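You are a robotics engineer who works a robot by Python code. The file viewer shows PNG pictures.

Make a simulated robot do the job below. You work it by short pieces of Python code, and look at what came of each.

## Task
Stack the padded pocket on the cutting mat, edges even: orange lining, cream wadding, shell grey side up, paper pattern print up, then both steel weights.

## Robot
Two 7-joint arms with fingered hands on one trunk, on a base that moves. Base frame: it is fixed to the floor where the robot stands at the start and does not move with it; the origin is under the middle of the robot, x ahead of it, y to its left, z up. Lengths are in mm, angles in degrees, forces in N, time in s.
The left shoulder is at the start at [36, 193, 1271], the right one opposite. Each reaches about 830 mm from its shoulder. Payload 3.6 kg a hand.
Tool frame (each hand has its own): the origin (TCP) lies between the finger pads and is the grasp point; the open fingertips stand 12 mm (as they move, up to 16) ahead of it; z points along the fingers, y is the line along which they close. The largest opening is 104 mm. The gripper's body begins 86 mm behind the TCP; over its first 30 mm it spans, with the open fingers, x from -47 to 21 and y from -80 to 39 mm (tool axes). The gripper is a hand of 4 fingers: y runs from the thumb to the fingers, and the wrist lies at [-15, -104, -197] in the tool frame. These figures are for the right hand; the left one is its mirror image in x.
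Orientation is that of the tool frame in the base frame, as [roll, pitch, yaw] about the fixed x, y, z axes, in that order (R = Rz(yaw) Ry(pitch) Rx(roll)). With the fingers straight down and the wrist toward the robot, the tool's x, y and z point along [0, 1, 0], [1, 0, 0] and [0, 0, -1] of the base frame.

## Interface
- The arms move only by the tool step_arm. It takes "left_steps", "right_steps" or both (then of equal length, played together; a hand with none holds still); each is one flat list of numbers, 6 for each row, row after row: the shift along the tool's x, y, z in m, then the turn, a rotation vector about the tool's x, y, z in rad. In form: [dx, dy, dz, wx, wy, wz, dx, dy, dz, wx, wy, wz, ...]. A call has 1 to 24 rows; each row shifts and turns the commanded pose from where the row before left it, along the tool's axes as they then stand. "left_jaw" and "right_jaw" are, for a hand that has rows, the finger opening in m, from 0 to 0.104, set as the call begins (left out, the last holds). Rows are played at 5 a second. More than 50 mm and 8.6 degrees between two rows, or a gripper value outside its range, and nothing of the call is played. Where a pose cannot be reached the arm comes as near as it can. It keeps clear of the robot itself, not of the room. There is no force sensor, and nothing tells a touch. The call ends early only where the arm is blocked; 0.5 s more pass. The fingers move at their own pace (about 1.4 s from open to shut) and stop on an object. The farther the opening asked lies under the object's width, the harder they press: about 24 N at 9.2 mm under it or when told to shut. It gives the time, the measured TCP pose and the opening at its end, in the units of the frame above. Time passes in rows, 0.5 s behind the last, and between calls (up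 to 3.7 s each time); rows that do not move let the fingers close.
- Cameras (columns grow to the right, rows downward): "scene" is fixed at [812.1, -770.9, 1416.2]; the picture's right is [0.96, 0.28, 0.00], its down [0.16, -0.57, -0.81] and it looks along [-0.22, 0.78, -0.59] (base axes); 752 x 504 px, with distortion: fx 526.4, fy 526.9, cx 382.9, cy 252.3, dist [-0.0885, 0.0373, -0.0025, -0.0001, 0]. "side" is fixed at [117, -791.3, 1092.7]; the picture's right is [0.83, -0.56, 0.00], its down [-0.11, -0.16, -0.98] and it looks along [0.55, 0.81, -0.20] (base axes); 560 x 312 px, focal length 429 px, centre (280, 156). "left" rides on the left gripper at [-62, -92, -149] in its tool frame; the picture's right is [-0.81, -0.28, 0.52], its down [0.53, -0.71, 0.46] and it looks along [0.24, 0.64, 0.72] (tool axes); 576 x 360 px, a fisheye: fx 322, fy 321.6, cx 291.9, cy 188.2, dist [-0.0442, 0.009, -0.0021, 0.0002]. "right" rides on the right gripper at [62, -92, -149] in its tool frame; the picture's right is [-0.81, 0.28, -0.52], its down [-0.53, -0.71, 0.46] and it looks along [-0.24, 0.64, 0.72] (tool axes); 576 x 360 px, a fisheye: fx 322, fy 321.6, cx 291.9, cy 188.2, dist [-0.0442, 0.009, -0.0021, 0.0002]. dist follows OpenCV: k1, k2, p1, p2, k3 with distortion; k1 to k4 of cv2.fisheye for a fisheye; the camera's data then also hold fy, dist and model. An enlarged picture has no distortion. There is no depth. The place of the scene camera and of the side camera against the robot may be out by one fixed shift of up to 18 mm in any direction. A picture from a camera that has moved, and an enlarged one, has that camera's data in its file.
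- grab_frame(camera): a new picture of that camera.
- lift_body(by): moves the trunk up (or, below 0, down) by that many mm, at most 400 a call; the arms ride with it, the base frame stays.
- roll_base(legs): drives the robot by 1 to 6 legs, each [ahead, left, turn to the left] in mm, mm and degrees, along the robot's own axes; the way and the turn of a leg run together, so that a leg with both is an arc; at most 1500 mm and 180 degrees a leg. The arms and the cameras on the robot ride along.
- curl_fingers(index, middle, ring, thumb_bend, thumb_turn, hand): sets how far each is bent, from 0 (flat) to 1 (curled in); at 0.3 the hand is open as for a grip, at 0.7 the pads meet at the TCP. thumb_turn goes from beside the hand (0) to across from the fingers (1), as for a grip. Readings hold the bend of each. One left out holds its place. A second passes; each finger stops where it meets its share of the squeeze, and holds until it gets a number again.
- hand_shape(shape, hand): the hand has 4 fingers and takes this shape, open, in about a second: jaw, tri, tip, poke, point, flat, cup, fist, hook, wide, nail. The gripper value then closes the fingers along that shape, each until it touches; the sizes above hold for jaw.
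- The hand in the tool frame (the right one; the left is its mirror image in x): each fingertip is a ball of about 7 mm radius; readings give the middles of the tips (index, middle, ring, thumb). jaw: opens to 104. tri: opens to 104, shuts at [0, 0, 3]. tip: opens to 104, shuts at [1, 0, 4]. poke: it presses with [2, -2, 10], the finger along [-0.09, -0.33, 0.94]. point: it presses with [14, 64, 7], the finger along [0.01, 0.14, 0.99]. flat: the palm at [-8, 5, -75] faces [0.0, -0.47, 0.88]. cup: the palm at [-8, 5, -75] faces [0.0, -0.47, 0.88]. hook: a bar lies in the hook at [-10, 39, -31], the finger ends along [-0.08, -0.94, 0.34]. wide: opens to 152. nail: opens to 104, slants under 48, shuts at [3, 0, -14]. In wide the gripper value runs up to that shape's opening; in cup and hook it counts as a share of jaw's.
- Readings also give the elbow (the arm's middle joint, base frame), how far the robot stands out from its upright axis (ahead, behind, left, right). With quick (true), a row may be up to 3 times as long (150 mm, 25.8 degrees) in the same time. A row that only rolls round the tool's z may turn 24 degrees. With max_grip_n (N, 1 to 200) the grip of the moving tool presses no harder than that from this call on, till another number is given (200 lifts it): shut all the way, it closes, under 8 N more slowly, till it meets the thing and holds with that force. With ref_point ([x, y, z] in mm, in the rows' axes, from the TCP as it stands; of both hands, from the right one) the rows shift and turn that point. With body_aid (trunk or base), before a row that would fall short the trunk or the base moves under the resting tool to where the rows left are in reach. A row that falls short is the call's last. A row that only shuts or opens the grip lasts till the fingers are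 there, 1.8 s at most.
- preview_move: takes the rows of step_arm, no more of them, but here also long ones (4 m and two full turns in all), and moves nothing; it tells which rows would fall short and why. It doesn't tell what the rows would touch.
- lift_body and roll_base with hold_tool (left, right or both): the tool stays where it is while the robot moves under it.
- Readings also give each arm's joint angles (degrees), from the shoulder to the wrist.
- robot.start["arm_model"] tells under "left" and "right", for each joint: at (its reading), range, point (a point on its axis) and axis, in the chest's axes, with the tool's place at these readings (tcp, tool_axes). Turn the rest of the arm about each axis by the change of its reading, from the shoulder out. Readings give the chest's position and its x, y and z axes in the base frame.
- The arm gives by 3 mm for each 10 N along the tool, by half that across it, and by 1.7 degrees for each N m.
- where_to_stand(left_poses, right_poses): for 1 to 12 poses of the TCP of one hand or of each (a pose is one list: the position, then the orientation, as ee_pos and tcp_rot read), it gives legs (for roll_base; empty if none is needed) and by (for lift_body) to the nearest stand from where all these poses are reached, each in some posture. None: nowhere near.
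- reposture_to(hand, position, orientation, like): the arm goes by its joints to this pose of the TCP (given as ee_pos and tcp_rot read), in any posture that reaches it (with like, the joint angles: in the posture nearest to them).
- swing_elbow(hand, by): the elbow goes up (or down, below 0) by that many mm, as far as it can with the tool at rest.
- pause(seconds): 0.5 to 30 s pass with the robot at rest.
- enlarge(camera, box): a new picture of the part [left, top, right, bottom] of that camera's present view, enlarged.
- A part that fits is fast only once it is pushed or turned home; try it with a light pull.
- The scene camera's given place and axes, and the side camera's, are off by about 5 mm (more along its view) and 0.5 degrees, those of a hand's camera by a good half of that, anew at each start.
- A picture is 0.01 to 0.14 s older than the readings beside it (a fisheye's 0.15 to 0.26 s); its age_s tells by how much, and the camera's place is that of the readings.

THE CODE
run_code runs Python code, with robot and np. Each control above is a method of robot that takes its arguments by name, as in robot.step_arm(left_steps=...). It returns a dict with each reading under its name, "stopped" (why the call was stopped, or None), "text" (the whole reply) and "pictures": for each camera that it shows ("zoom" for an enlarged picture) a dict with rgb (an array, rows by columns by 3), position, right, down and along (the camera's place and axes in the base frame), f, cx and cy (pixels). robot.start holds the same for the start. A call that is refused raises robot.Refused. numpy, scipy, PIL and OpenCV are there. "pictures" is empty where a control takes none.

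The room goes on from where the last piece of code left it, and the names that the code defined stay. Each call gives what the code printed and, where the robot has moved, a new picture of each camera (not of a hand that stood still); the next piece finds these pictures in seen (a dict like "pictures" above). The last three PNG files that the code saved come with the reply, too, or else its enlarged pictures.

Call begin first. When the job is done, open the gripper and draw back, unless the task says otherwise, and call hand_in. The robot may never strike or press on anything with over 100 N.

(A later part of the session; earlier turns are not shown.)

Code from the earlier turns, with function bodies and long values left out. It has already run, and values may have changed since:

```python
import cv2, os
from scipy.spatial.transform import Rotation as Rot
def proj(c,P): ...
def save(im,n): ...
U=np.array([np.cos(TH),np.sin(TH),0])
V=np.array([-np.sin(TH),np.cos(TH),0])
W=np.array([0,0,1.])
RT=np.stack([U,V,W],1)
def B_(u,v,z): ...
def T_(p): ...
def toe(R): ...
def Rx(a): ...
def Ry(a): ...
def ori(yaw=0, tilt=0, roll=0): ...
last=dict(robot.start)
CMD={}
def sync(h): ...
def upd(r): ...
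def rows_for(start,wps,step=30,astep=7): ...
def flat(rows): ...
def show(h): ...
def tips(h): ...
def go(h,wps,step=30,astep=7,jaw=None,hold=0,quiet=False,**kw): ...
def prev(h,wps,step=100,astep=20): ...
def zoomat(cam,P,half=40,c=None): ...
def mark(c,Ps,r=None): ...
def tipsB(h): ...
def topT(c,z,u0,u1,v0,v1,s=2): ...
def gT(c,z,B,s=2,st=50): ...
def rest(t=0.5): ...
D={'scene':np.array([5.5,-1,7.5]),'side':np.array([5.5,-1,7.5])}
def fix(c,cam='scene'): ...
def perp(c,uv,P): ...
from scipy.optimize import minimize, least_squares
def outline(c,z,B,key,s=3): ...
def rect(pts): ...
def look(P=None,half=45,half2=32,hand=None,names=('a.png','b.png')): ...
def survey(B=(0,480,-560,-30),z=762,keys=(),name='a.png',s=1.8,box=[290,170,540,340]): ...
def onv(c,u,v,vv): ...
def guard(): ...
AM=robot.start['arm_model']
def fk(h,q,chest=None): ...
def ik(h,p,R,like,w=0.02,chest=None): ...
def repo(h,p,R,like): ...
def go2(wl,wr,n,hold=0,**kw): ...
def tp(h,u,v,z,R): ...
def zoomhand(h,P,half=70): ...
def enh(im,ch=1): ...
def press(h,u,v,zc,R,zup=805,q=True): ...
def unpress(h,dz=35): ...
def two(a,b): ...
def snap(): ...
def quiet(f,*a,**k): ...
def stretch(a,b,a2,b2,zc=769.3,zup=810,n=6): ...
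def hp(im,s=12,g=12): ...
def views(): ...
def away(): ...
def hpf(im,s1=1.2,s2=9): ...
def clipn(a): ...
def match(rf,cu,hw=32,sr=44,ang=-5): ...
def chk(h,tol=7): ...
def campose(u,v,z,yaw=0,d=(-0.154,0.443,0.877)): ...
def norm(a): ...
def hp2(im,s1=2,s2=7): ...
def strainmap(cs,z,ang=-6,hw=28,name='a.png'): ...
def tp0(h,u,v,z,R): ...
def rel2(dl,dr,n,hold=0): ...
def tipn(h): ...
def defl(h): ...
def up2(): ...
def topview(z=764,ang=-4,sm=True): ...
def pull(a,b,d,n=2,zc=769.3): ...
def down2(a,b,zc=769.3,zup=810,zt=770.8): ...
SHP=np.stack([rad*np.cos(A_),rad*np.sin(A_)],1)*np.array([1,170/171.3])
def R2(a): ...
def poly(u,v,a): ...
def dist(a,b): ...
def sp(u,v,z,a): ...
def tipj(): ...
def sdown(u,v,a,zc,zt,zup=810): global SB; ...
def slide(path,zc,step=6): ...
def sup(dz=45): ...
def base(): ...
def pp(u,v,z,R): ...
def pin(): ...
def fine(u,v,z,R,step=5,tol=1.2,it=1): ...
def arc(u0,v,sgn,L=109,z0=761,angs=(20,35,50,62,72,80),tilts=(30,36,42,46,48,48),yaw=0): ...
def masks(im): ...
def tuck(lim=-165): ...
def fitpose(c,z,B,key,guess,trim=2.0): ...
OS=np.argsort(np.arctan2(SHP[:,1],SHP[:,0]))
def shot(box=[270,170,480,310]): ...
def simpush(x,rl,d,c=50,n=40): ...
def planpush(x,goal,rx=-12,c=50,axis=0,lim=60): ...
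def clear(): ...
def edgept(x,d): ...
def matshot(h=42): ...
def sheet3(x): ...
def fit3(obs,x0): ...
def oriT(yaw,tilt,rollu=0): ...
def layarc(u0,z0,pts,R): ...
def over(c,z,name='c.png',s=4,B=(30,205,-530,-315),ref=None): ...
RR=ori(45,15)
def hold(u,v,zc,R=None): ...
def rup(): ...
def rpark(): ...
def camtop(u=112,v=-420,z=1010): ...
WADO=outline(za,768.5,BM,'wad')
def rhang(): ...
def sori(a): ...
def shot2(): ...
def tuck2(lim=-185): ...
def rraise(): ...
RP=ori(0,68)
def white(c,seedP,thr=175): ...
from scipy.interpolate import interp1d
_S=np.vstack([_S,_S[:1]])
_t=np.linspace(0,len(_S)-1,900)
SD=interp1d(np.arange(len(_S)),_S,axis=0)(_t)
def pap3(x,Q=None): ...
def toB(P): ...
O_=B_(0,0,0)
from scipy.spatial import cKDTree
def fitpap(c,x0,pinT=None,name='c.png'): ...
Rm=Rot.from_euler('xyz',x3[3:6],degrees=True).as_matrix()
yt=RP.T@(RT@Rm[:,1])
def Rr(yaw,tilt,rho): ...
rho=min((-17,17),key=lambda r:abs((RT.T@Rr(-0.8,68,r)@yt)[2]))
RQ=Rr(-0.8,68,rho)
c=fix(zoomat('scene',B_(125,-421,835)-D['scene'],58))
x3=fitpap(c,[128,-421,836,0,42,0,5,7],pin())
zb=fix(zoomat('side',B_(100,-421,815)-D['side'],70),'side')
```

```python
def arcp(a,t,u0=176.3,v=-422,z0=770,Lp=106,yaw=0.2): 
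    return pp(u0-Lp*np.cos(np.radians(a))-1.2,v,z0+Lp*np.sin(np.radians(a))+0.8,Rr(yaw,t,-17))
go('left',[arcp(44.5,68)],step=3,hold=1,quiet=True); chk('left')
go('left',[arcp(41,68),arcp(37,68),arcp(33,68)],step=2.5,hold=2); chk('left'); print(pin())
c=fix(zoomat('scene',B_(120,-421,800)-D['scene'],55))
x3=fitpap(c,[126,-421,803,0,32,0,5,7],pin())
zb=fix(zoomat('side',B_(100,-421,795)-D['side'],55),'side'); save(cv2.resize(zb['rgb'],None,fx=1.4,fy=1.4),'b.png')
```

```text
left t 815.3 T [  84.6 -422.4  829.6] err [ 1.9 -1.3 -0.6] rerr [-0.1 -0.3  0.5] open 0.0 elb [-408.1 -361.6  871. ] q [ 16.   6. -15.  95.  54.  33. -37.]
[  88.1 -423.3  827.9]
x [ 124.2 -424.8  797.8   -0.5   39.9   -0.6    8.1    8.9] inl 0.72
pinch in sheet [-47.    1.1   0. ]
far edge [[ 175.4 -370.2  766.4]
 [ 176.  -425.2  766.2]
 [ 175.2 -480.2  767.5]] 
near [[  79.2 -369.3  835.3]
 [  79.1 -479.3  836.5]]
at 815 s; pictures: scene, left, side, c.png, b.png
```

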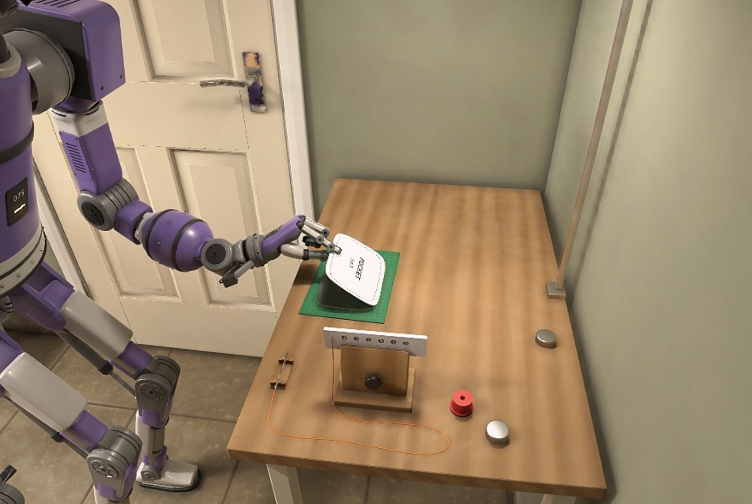

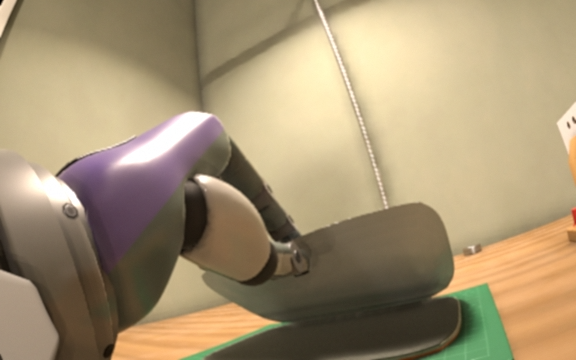

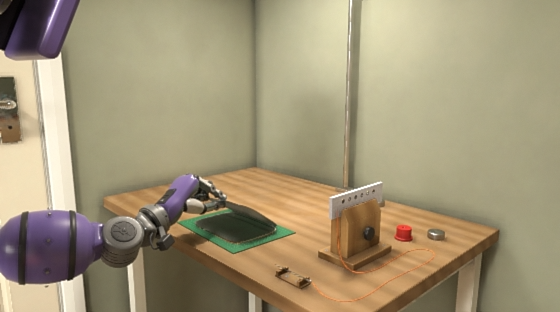

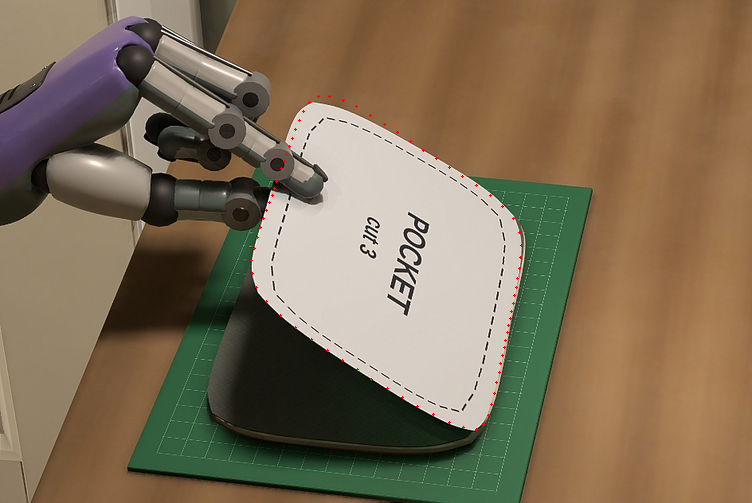

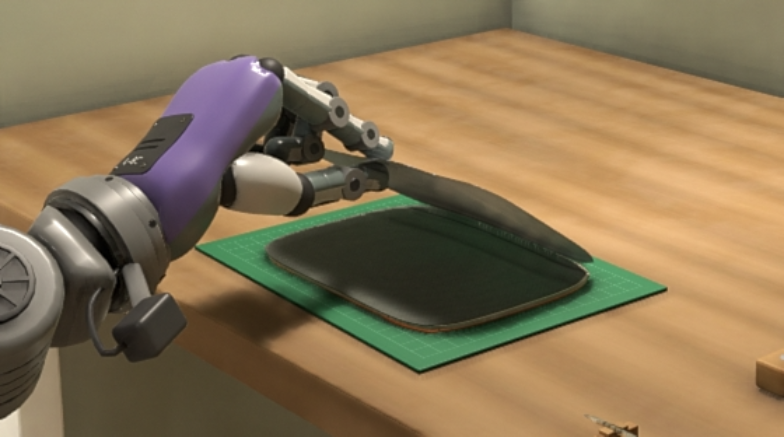

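```python
go('left',[arcp(28,67.5,v=-421.5),arcp(23,67,v=-421),arcp(18,66,v=-421)],step=2.5,hold=2); chk('left'); print(pin())
c=fix(zoomat('scene',B_(115,-421,780)-D['scene'],48))
x3=fitpap(c,[120,-422,783,0,22,0,8,7],pin())
zb=fix(zoomat('side',B_(90,-421,785)-D['side'],45),'side'); save(cv2.resize(zb['rgb'],None,fx=1.4,fy=1.4),'b.png')
over(c,770.5,'a.png',ref=WADO)
```

```text
left t 818.2 T [  72.4 -420.6  806.1] err [ 1.6 -0.5  0.7] rerr [-0.3 -0.  -0.1] open 0.0 elb [-417.6 -363.   872.3] q [ 15.   6. -16.  92.  53.  35. -35.]
[  75.9 -421.5  804.3]
x [ 120.3 -424.5  786.9   -4.1   21.7    0.7    0.6    4.2] inl 0.7
pinch in sheet [-47.7   3.6   0. ]
far edge [[ 173.3 -369.   762. ]
 [ 176.3 -423.8  765.3]
 [ 177.5 -478.7  769.5]] 
near [[  63.4 -370.3  805.1]
 [  67.7 -480.   812.6]]
at 818 s; pictures: scene, left, side, c.png, b.png, a.png
```

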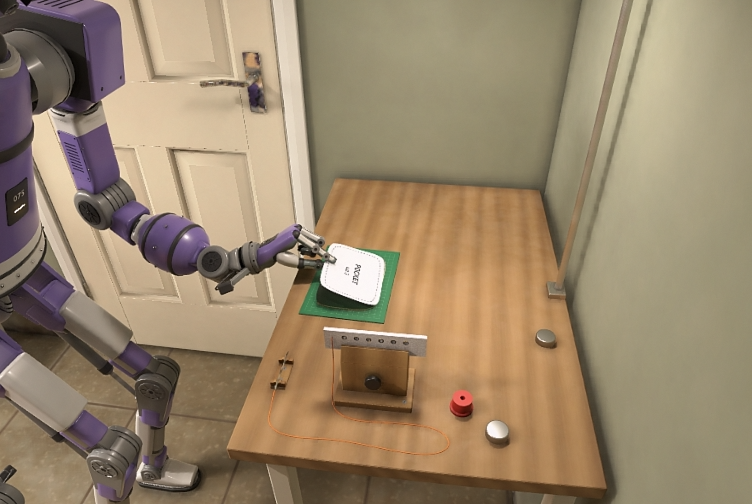

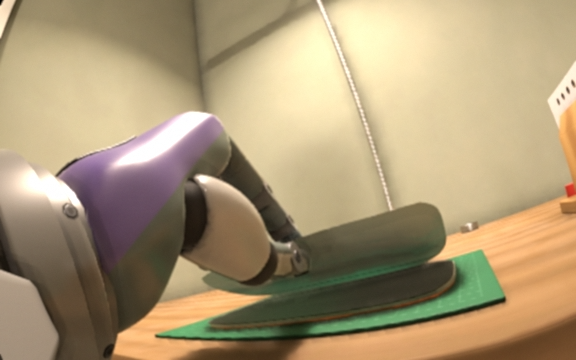

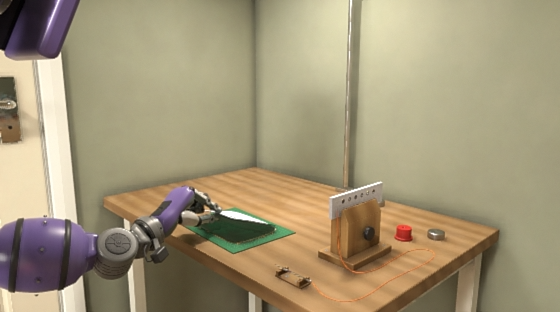

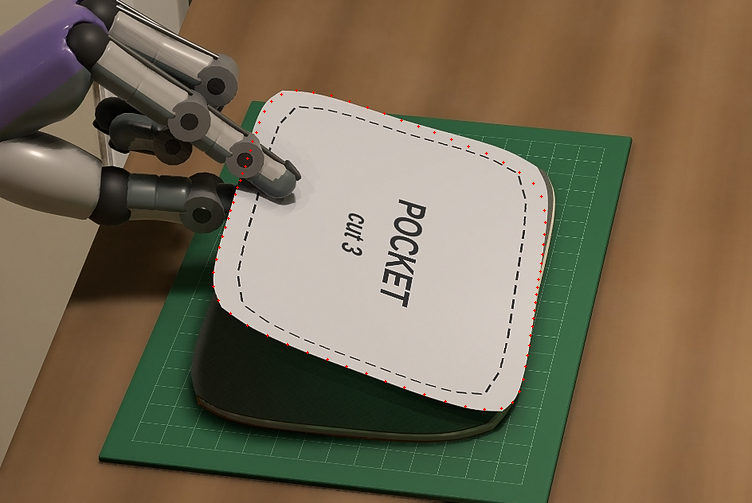

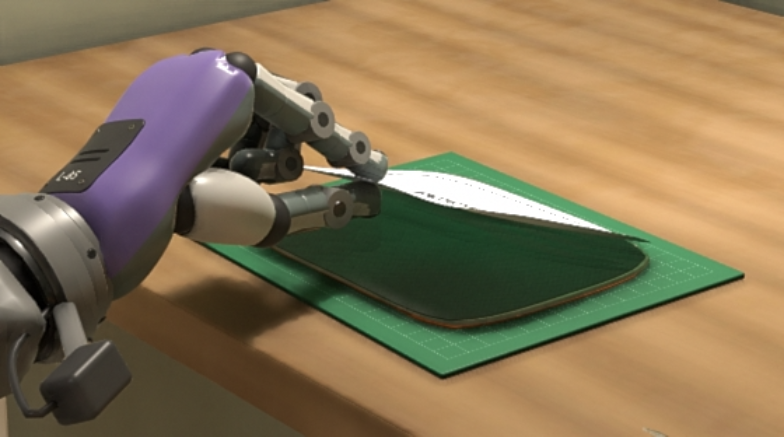

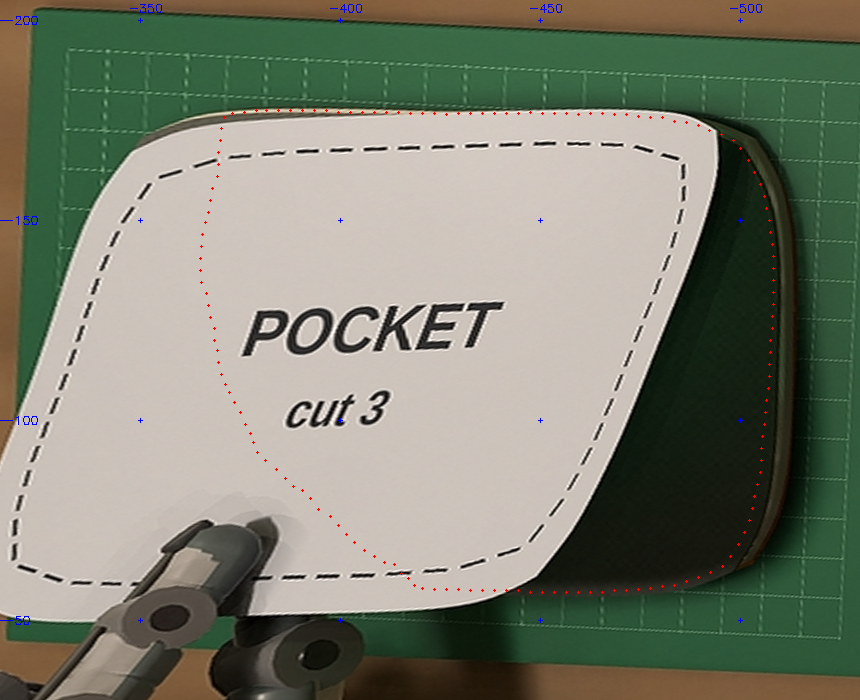

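```python
go('left',[arcp(18,66,v=-418.5,yaw=-1.8),arcp(14,68,v=-418.5,yaw=-1.8)],step=2,astep=1,hold=2); chk('left'); print(pin())
c=fix(zoomat('scene',B_(115,-421,780)-D['scene'],48))
zb=fix(zoomat('side',B_(70,-421,785)-D['side'],50),'side'); save(cv2.resize(zb['rgb'],None,fx=1.4,fy=1.4),'b.png')
over(c,770.5,'a.png',ref=WADO)
```

```text
left t 819.9 T [  69.8 -418.9  797.6] err [ 1.1 -1.4 -0.5] rerr [ 0.1 -0.   0.3] open 0.0 elb [-412.4 -342.9  876.1] q [ 16.  10. -18.  89.  51.  39. -29.]
[  73.3 -419.9  795.9]
at 820 s; pictures: scene, left, side, b.png, a.png
```

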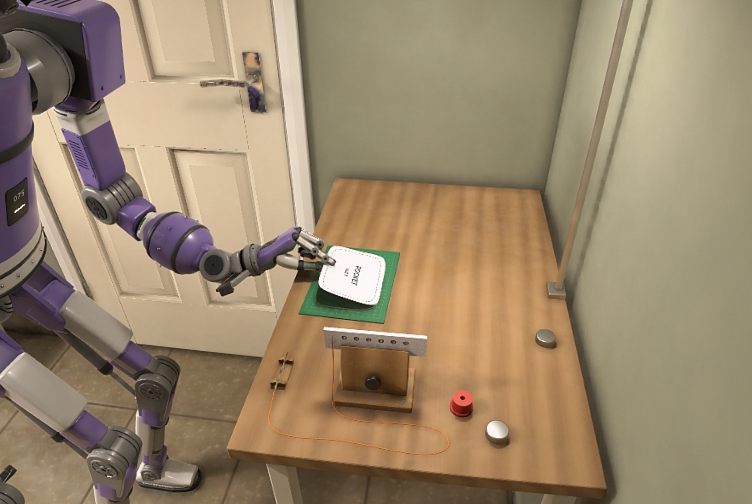

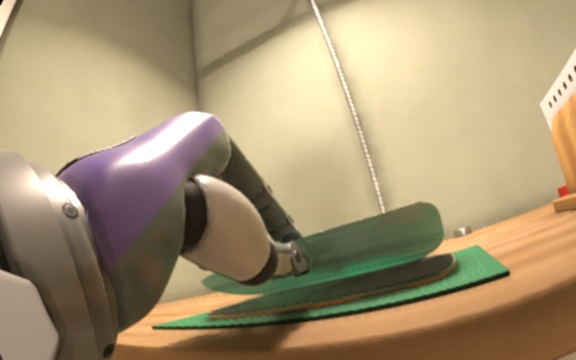

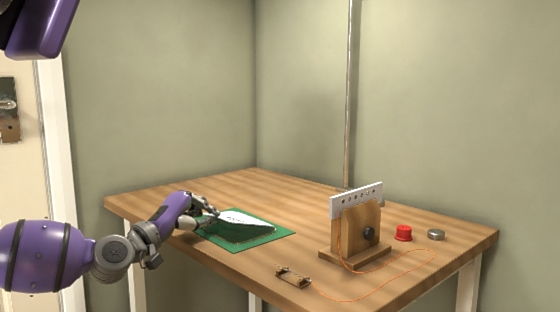

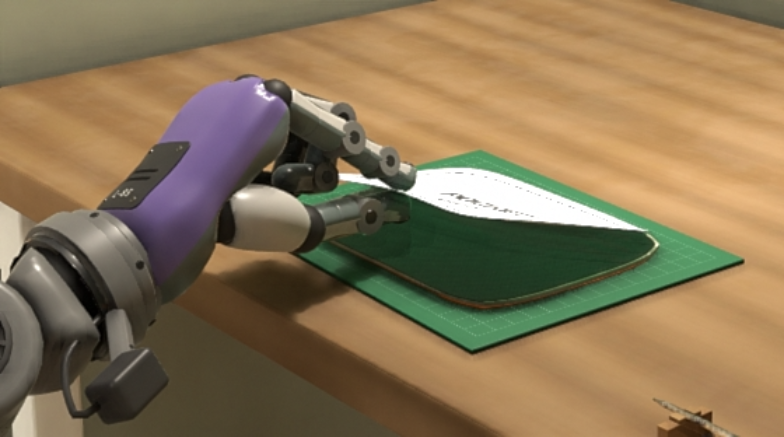

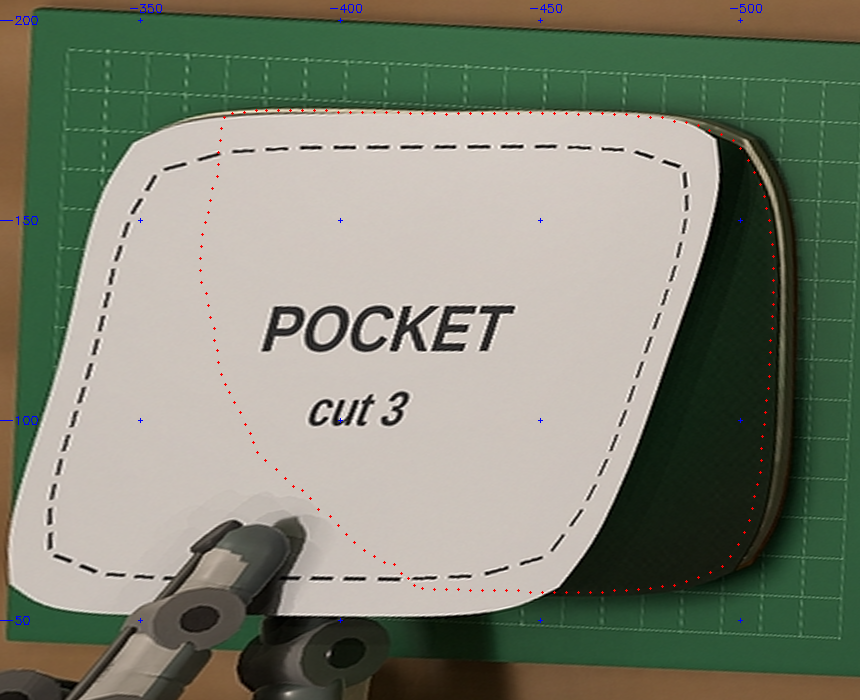

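```python
go('left',[arcp(14,68,v=-418,yaw=-2.4,u0=176.8)],step=2,astep=1,hold=1,quiet=True)
rraise()
hold(158,-428,774.8)
show('right'); print(pin())
c=fix(zoomat('scene',B_(115,-421,780)-D['scene'],55))
zb=fix(zoomat('side',B_(110,-421,785)-D['side'],50),'side'); save(cv2.resize(zb['rgb'],None,fx=1.4,fy=1.4),'b.png')
over(c,770.5,'a.png',ref=WADO)
```

```text
right t 823.3 T [ -83.2 -761.8  837.4] err [0. 0. 0.] rerr [0. 0. 0.] open 0.0 elb [-453.4 -956.   941.7] q [  3.  36.   8. 134.  60. -60. -28.]
right t 825.3 T [ -10.6 -642.   883.6] err [-0.9 -0.3  1. ] rerr [0.2 0.  0.2] open 0.0 elb [-319.  -884.6  894.3] q [ 33.  23. -16. 131.  38. -75.  -9.]
right t 828.6 T [ 141.1 -462.3  822.4] err [-1.3  1.3 -0.2] rerr [-0.1 -0.1 -0.1] open 0.0 elb [-167.9 -773.4  949.4] q [ 65.   4. -47.  78.  30. -50.   0.]
hover [ 155.6 -427.   784. ]
hold [ 156.1 -427.8  774.6] [0.1 0.6 0.5]
right t 833.7 T [ 156.5 -429.4  777.2] err [-1.9  0.2  0.1] rerr [-0.1 -0.1 -0. ] open 0.0 elb [-153.  -742.2  968.2] q [ 70.  -1. -54.  60.  32. -38.   1.]
[  75.1 -418.2  796.1]
at 834 s; pictures: scene, right, side, b.png, a.png
```

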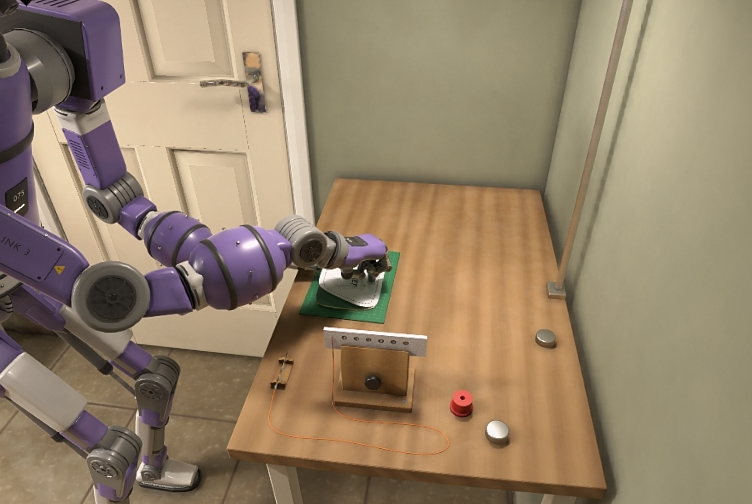

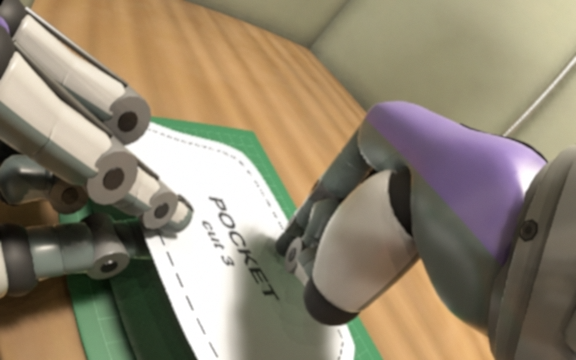

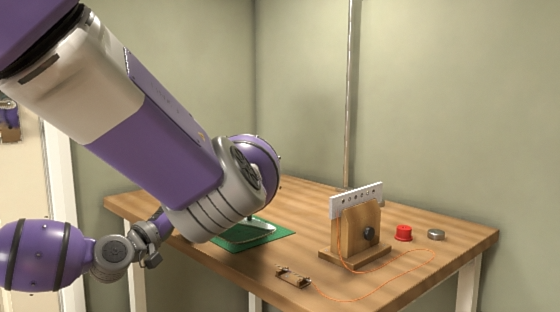

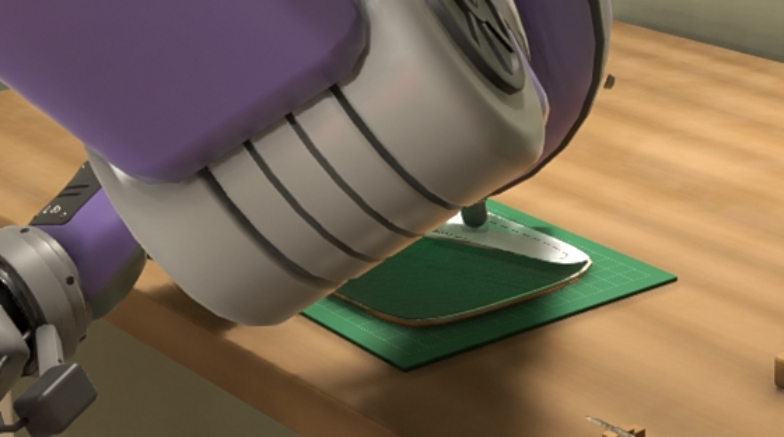

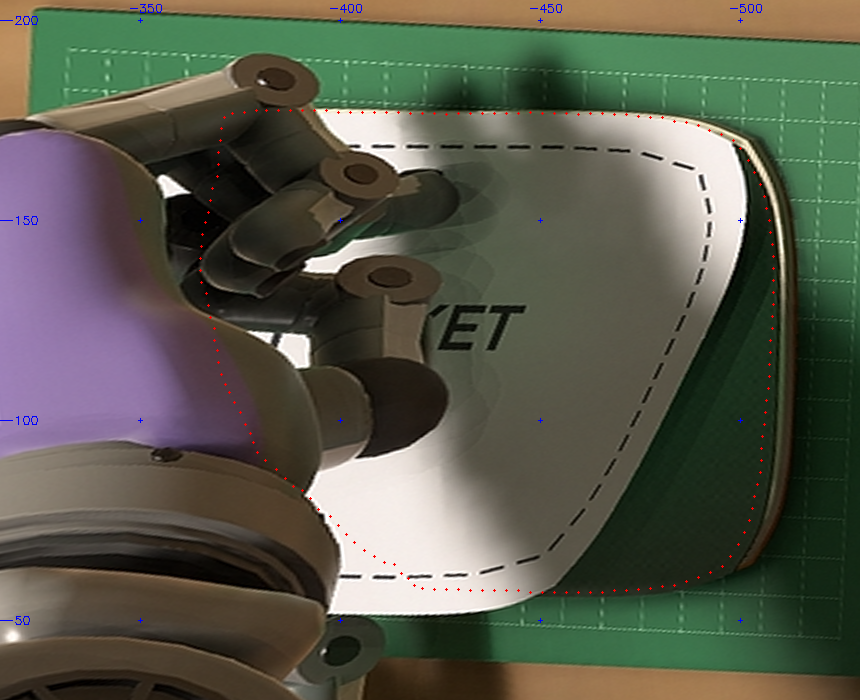

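```python
p,R=CMD['left']
go('left',[],jaw=13,hold=6,quiet=True); print(pin(),tips('left'))
go('left',[(p-U*14,R),(p-U*32,R)],step=3,quiet=True); chk('left')
go('left',[(p-U*65+W*6,R)],step=8,hold=2); chk('left')
c=fix(zoomat('scene',B_(115,-421,780)-D['scene'],55))
zb=fix(zoomat('side',B_(110,-421,785)-D['side'],50),'side'); save(cv2.resize(zb['rgb'],None,fx=1.4,fy=1.4),'b.png')
over(c,770.5,'a.png',ref=WADO)
```

```text
[  75.1 -418.2  796.1] [[  80.9 -414.7  808. ]
 [  26.2 -407.3  810.3]
 [  16.4 -392.4  805.5]
 [  69.2 -421.5  783.8]]
left t 839.7 T [   5.5 -417.8  803.3] err [ 1.2 -0.9 -0.8] rerr [ 0.  -0.2 -0.1] open 14.3 elb [-467.8 -325.5  887.4] q [  5.  13. -20.  99.  51.  42. -30.]
at 840 s; pictures: scene, left, side, b.png, a.png
```

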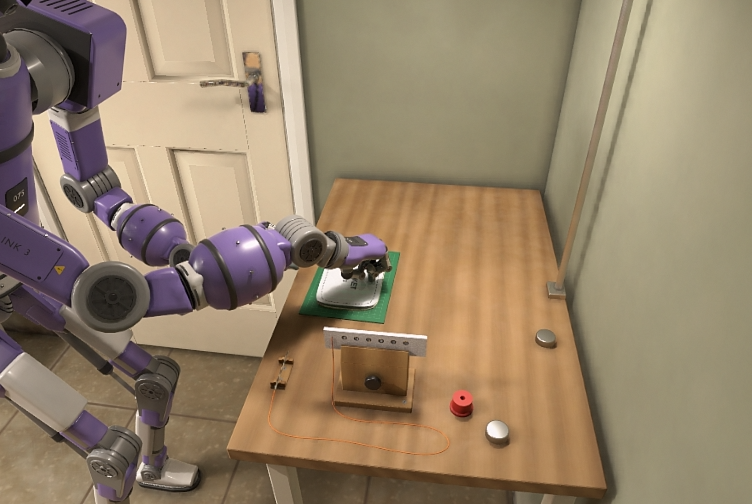

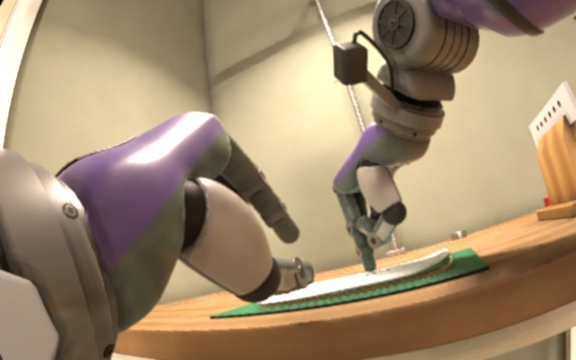

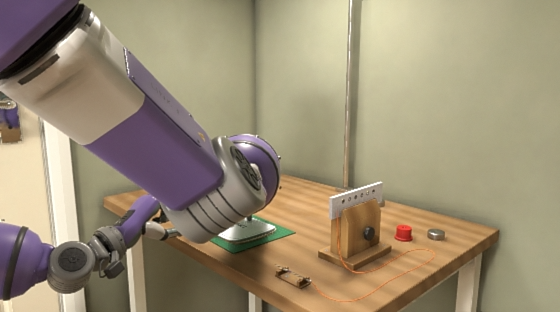

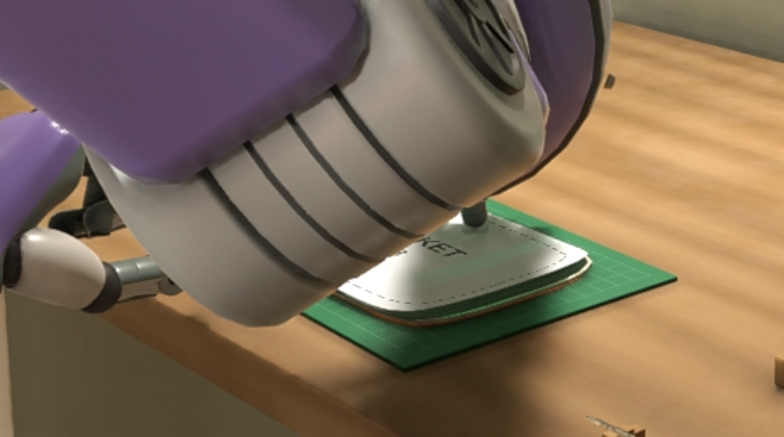

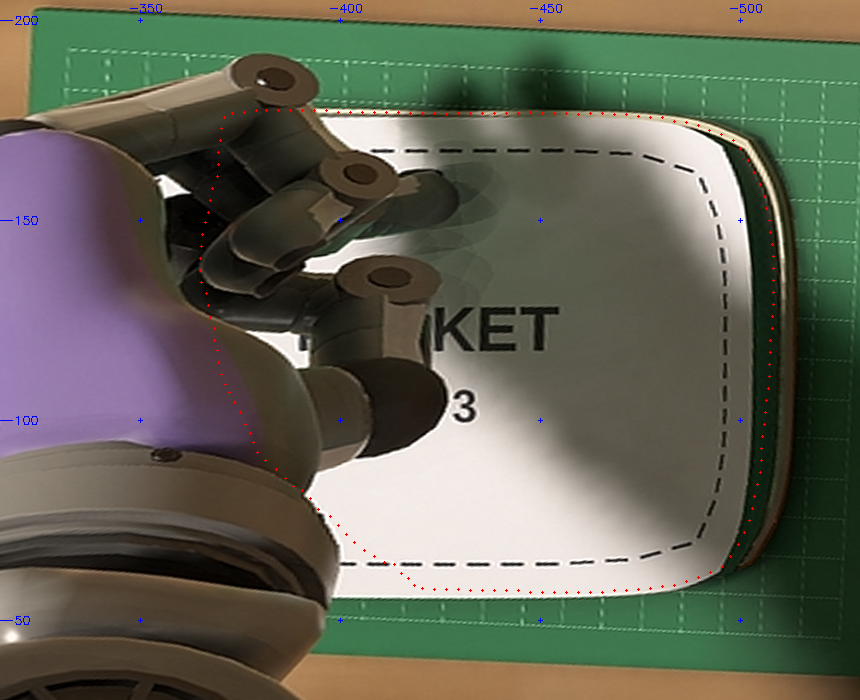

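```python
rup(); chk('right')
go('right',[tp0('right',110,-500,870,RR),tp0('right',-10,-640,890,RR)],step=20); chk('right')
print(T_(last['right_elbow']))
go('left',[pp(0,-405,850,ori(0,45))],step=12,astep=5); chk('left'); guard()
go('left',[(B_(30,-385,860),ori(0,20))],step=15); chk('left'); guard()
c=camtop()
save(gT(c,770.5,(20,215,-540,-300),3.2),'b.png')
c2=fix(zoomat('scene',B_(115,-421,772)-D['scene'],48)); over(c2,770.5,'a.png',ref=WADO); save(c2['rgb'],'c.png')
```

```text
right t 845.7 T [ -10.8 -640.9  893.4] err [-1.2  0.7  0.8] rerr [-0.2 -0.2  0. ] open 0.0 elb [-274.3 -984.8  978. ] q [ 49.  46. -39. 132.  40. -59.  15.]
[-274.3 -984.8  978. ]
left t 847.7 T [  -1.9 -403.9  853. ] err [ 0.5  0.3 -0.1] rerr [-0.1 -0.4 -0. ] open 14.4 elb [-461.4 -242.7  920.1] q [   3.   29.  -19.  129.  130.   35. -112.]
left t 849.1 T [  21.5 -390.   858.3] err [-8.5 -5.  -1.7] rerr [-7.1 -0.   0.1] open 14.4 elb [-320.6 -136.8 1007.2] q [  40.   58.  -50.  133.  164.   64. -103.]
SHORT? left 10.0 chest axes: [[0.8804, 0.1413, -0.4526], [-0.1585, 0.9874, -0.0001], [0.4469, 0.0718, 0.8917]]
SHORT? left 135.0 chest axes: [[0.8806, 0.1414, -0.4523], [-0.1585, 0.9874, 0.0], [0.4465, 0.0717, 0.8919]]
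Traceback (most recent call last):
  File "code129", line 6, in <module>
    c=camtop()
  File "code95", line 8, in camtop
    go('left',[campose(u,v,z,-10)],step=20,astep=6,hold=2,quiet=True); chk('left'); guard(); rest(0.5)
                                                                                    ~~~~~^^
  File "code27", line 3, in guard
    e=T_(last['left_elbow']); assert e[1]<-130 , e
                                     ^^^^^^^^^
AssertionError: [-295.  -121.4 1036.4]
at 850 s; pictures: scene, right, left, side
```

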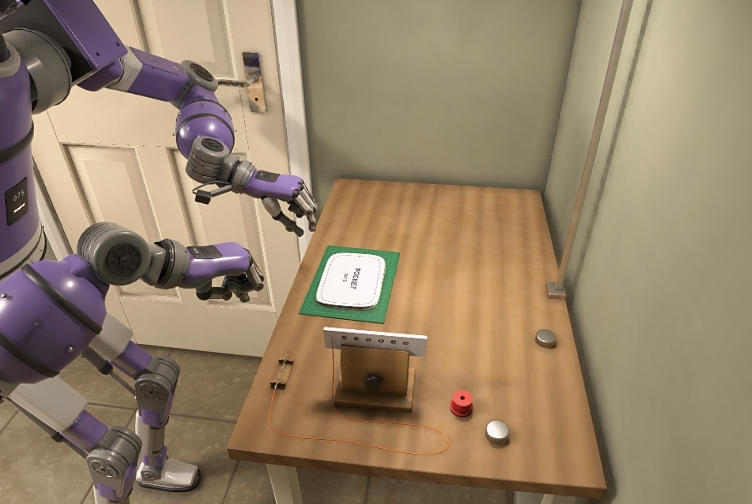

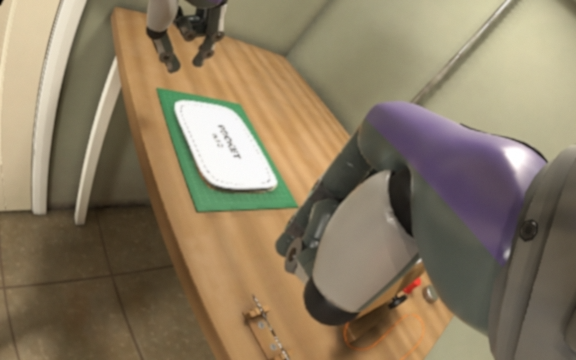

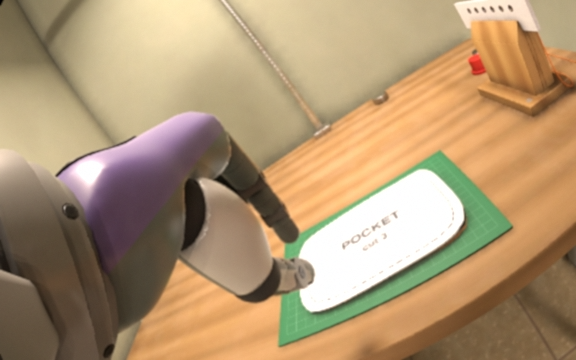

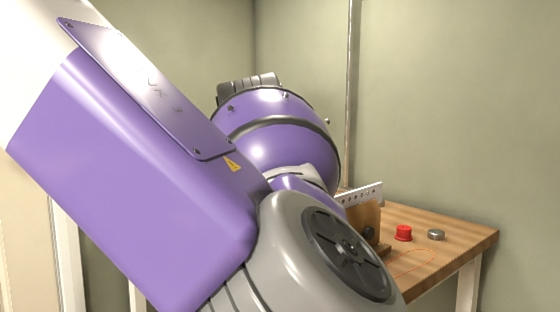

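```python
show('left'); print(AM['left']['range'])
q0=np.array(last['left_joint angles'])
p1,R1=B_(20,-380,900),ori(0,20)
q1,e=ik('left',p1,R1,[22,20,-15,125,0,-66,32]); print(q1,e)
for s in np.linspace(0,1,11):
    p,R,pts=fk('left',q0+(q1-q0)*s); print(T_(p),T_(pts[3]),T_(pts[5]))
c2=fix(zoomat('scene',B_(115,-421,772)-D['scene'],48)); over(c2,770.5,'a.png',ref=WADO); save(c2['rgb'],'c.png')
save(robot.enlarge(camera='scene',box=[150,35,300,135])['pictures']['zoom']['rgb'],'b.png')
```

```text
left t 849.8 T [  21.3 -389.4  858. ] err [0. 0. 0.] rerr [0. 0. 0.] open 14.4 elb [-295.  -121.4 1036.4] q [ 53.  62. -64. 133. 164.  66. -95.]
[[-66.0, 170.0], [-23.0, 147.0], [-147.0, 147.0], [2.0, 144.0], [-164.0, 164.0], [-115.0, 115.0], [-172.0, 172.0]]
[ 24.   28.5  -9.1 138.2   5.9 -74.7  27.8] 0.003220735318952197
[  21.8 -390.2  856.8] [-294.  -122.9 1035.8] [-160.1 -374.8  986.2]
[  46.1 -458.9  930.8] [-293.7 -132.5 1019.8] [-155.4 -385.7  995.1]
[  36.7 -515.5  999.8] [-295.2 -142.8 1004. ] [-151.3 -394.1 1004.2]
[   6.3 -558.4 1046.8] [-298.4 -153.7  988.7] [-147.8 -399.7 1013.2]
[ -27.4 -588.3 1063.9] [-303.3 -165.   973.9] [-144.9 -402.6 1021.9]
[ -49.1 -604.5 1053.2] [-309.9 -176.8  959.9] [-142.6 -402.6 1029.8]
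[ -50.3 -603.9 1023.3] [-318.  -189.1  946.8] [-141.  -399.8 1036.7]
[ -32.4 -582.   985.4] [-327.6 -201.7  934.6] [-140.3 -394.5 1042.3]
[  -5.  -535.6  949. ] [-338.5 -214.7  923.5] [-140.7 -386.7 1046.4]
[  17.2 -465.8  919.8] [-350.6 -228.   913.5] [-142.4 -376.8 1048.9]
[  20. -380.  900.] [-363.9 -241.6  904.9] [-145.6 -365.  1049.7]
at 850 s; pictures: a.png, c.png, b.png
```

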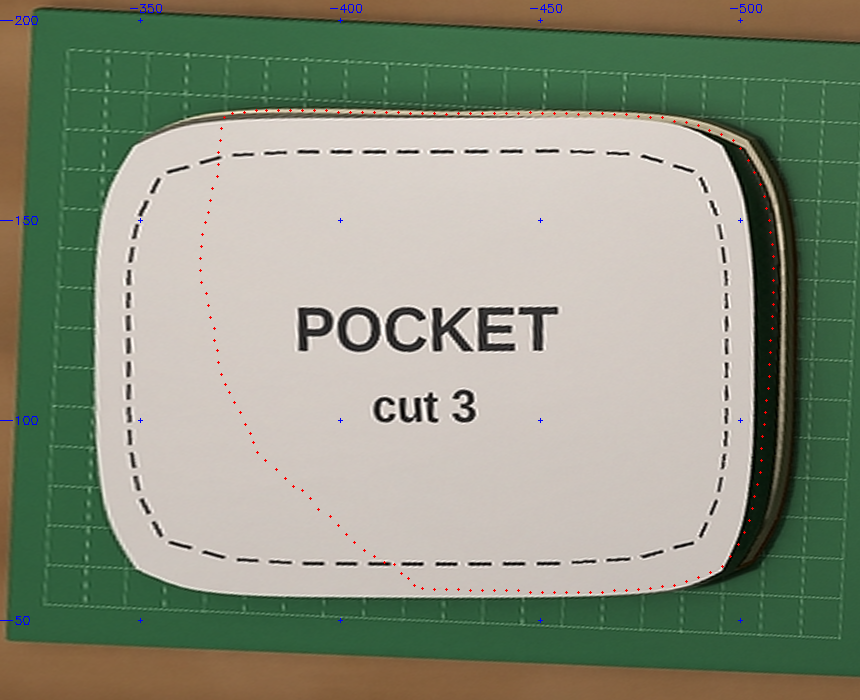

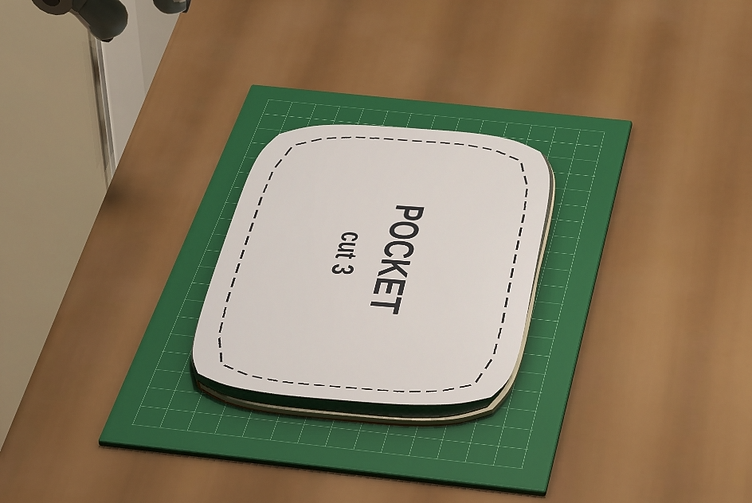

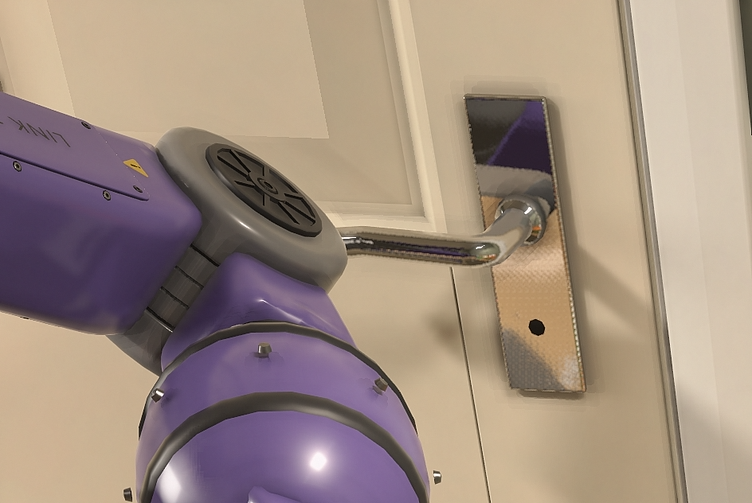

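```python
c=fix(robot.enlarge(camera='scene',box=[390,300,610,480])['pictures']['zoom'])
save(gT(c,775,(200,560,-840,-480),2.2),'a.png'); save(c['rgb'],'b.png')
q0=np.array(last['left_joint angles'])
def path(h,qa,qb,n=8):
    qa=np.array(qa,float);qb=np.array(qb,float)
    for s in np.linspace(0,1,n+1):
        p,R,pts=fk(h,qa+(qb-qa)*s); print(T_(p),T_(pts[3]),T_(pts[5]))
    print()
qa,e=ik('left',B_(-5,-400,880),ori(0,45),[3,15,-19,129,130,25,-112]); print(qa,e)
qb,e=ik('left',B_(-5,-400,900),ori(0,45),[0,5,-6,125,-20,-15,25]); print(qb,e)
path('left',q0,qa); path('left',qa,qb)
```

```text
[   2.    28.5  -15.7  134.7  138.3   36.2 -121.1] 0.007464828564109409
[ -0.5  10.7  -4.8 138.1 -16.5 -30.   22.9] 0.005488308862318435
[  21.8 -390.2  856.8] [-294.  -122.9 1035.8] [-160.1 -374.8  986.2]
[  21.3 -421.7  862.5] [-302.2 -135.2 1011.6] [-164.5 -388.2  982.6]
[  20.2 -444.9  869.8] [-315.3 -148.5  988.7] [-169.3 -398.4  979.3]
[  19.  -459.1  877.6] [-332.9 -162.7  967.9] [-174.6 -405.1  975.9]
[  17.7 -464.1  884.2] [-354.5 -177.8  949.9] [-180.4 -408.1  971.9]
[  15.7 -459.8  888.5] [-379.8 -193.5  935.5] [-187.2 -407.4  967.1]
[  12.1 -447.1  889.5] [-407.9 -209.9  925.1] [-195.3 -403.1  961. ]
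[   5.7 -426.7  886.6] [-438.3 -226.9  919.3] [-205.5 -395.5  953.8]
[  -5. -400.  880.] [-470.  -244.5  918.3] [-218.4 -385.   945.6]

[  -5. -400.  880.] [-470.  -244.5  918.3] [-218.4 -385.   945.6]
[   4.5 -408.6  934.9] [-473.5 -254.8  914.2] [-217.7 -385.9  948.6]
[   1.4 -428.5  975.1] [-476.8 -265.2  910.5] [-217.1 -386.5  951.4]
[  -6.9 -453.3  994.3] [-480.  -275.9  907.2] [-216.8 -386.9  954.2]
[ -13.8 -474.5  991.8] [-483.1 -286.6  904.3] [-216.7 -386.9  956.8]
[ -15.5 -483.6  972.5] [-486.1 -297.5  901.7] [-216.8 -386.8  959.2]
[ -12.2 -474.7  944.7] [-489.  -308.6  899.5] [-217.1 -386.4  961.5]
[  -7.1 -446.1  917.7] [-491.7 -319.7  897.8] [-217.6 -385.8  963.7]
[  -5. -400.  900.] [-494.2 -330.9  896.4] [-218.4 -385.   965.7]
at 850 s; pictures: a.png, b.png
```

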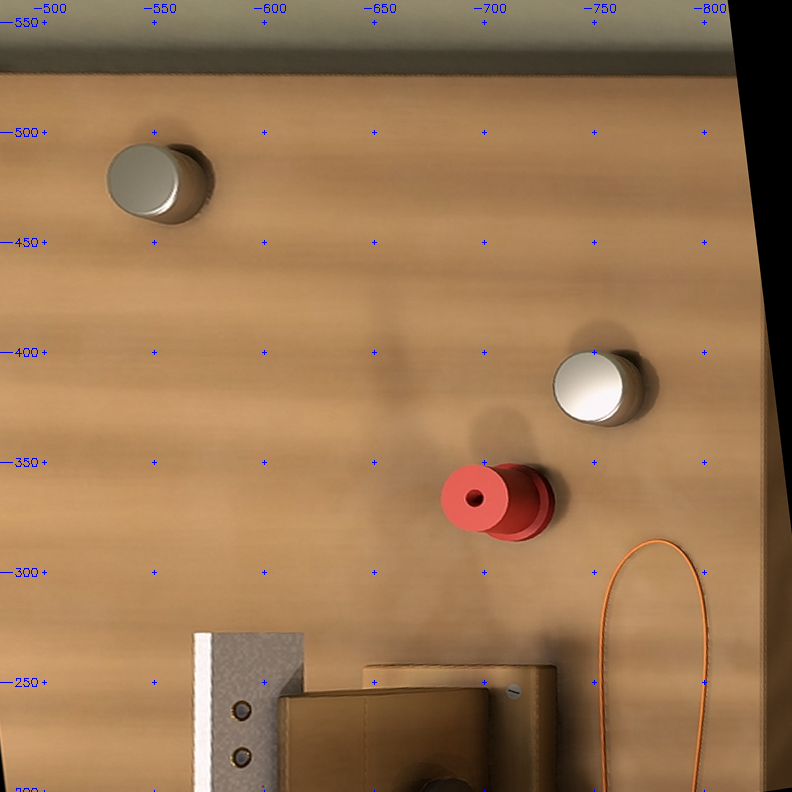

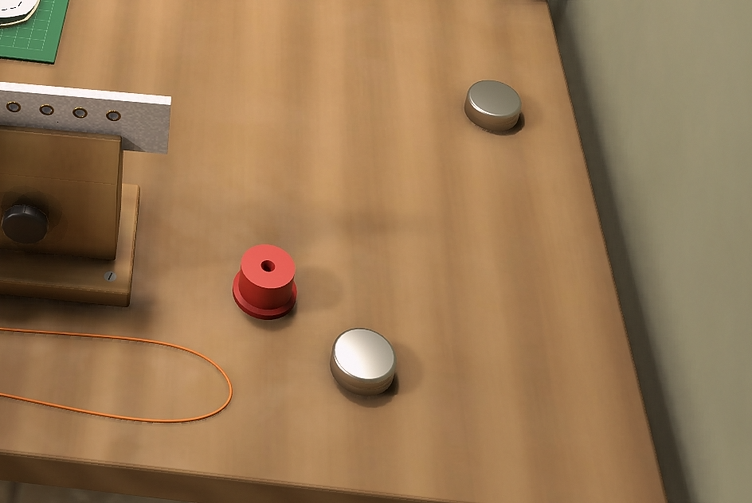

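```python
upd(robot.swing_elbow(hand='right',by=-80)); sync('right'); show('right')
go('right',[tp0('right',10,-700,950,RR)],step=15); chk('right')
repo('left',B_(-5,-400,880),ori(0,45),qa); guard()
repo('left',B_(-5,-400,900),ori(0,45),qb); guard()
```

```text
right t 851.1 T [ -10.8 -641.4  893.1] err [0. 0. 0.] rerr [0. 0. 0.] open 0.0 elb [-313.2 -890.1  900.7] q [ 34.  24. -17. 132.  39. -76.  -7.]
right t 852.7 T [  10.1 -700.7  951.8] err [-0.3  0.9 -0.8] rerr [-0.1 -0.2 -0.1] open 0.0 elb [-279.2 -922.8  927. ] q [ 42.  30.  -7. 131.  54. -83.  -8.]
left t 855.0 T [  -5.8 -400.1  880.6] err [0. 0. 0.] rerr [0. 0. 0.] open 14.4 elb [-466.5 -242.5  920.8] q [   2.   30.  -16.  135.  138.   37. -120.]
left t 858.8 T [  -6.3 -399.7  899.7] err [0. 0. 0.] rerr [0. 0. 0.] open 14.4 elb [-494.9 -335.8  894.7] q [ -1.  10.  -4. 138. -15. -29.  21.]
at 859 s; pictures: scene, right, left, side
```

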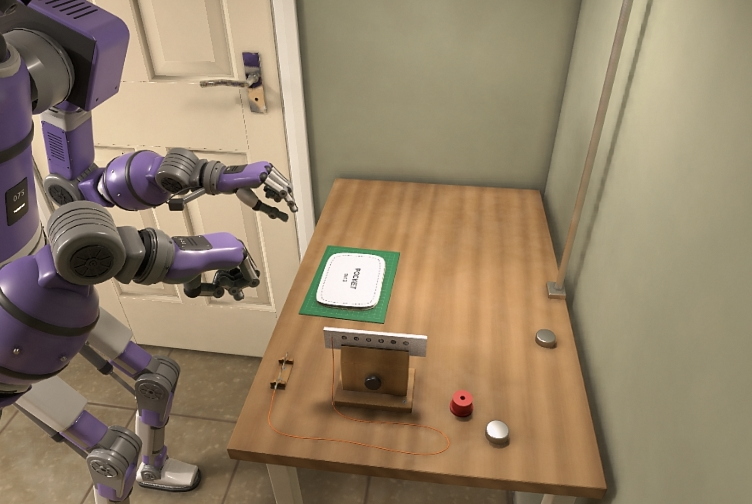

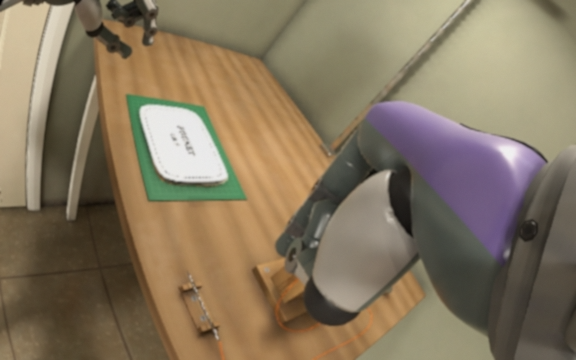

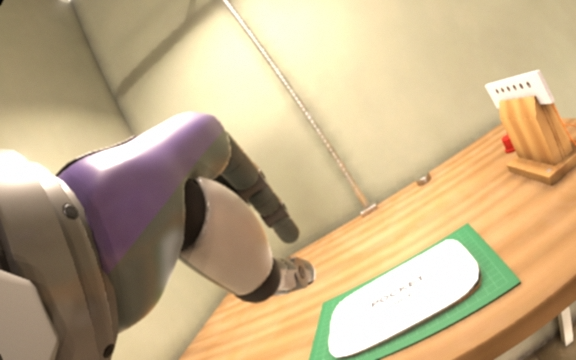

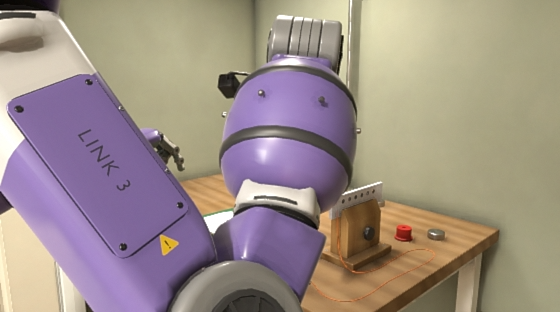

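```python
go('left',[(B_(40,-385,880),ori(0,20))],step=15,astep=5); assert chk('left'); guard()
c=camtop(); show('left')
save(gT(c,770.5,(20,215,-540,-300),3.2),'b.png'); save(c['rgb'],'a.png')
def P6(u,v,z,R): return [float(a) for a in B_(u,v,z)]+[float(a) for a in toe(R)]
for yw in (20,40):
    r=robot.where_to_stand(right_poses=[P6(478,-545,775,ori(yw,0)),P6(478,-545,900,ori(yw,0)),P6(384,-747,775,ori(45,0)),P6(384,-747,950,ori(45,0)),P6(116,-470,785,ori(45,0)),P6(116,-375,785,ori(45,0))])
    print(r['text'])
```

```text
left t 860.4 T [  41.4 -384.1  879.4] err [ 1.4  0.9 -0.6] rerr [-0.1  0.3  0.1] open 14.4 elb [-360.8 -286.9  885.4] q [ 24.  20.  -7. 132.   4. -71.  19.]
left t 863.3 T [ 146.1 -336.3  846.4] err [ 1.   0.6 -0.8] rerr [ 0.2  0.1 -0.1] open 14.4 elb [-137.8 -304.   998.1] q [  74.   17.  -20.   68.   19. -100.   -2.]
legs: [[375.0, 75.0, 0.0]]
by: 0.0
legs: [[375.0, 75.0, 0.0]]
by: 0.0
at 863 s; pictures: scene, left, side, b.png, a.png
```

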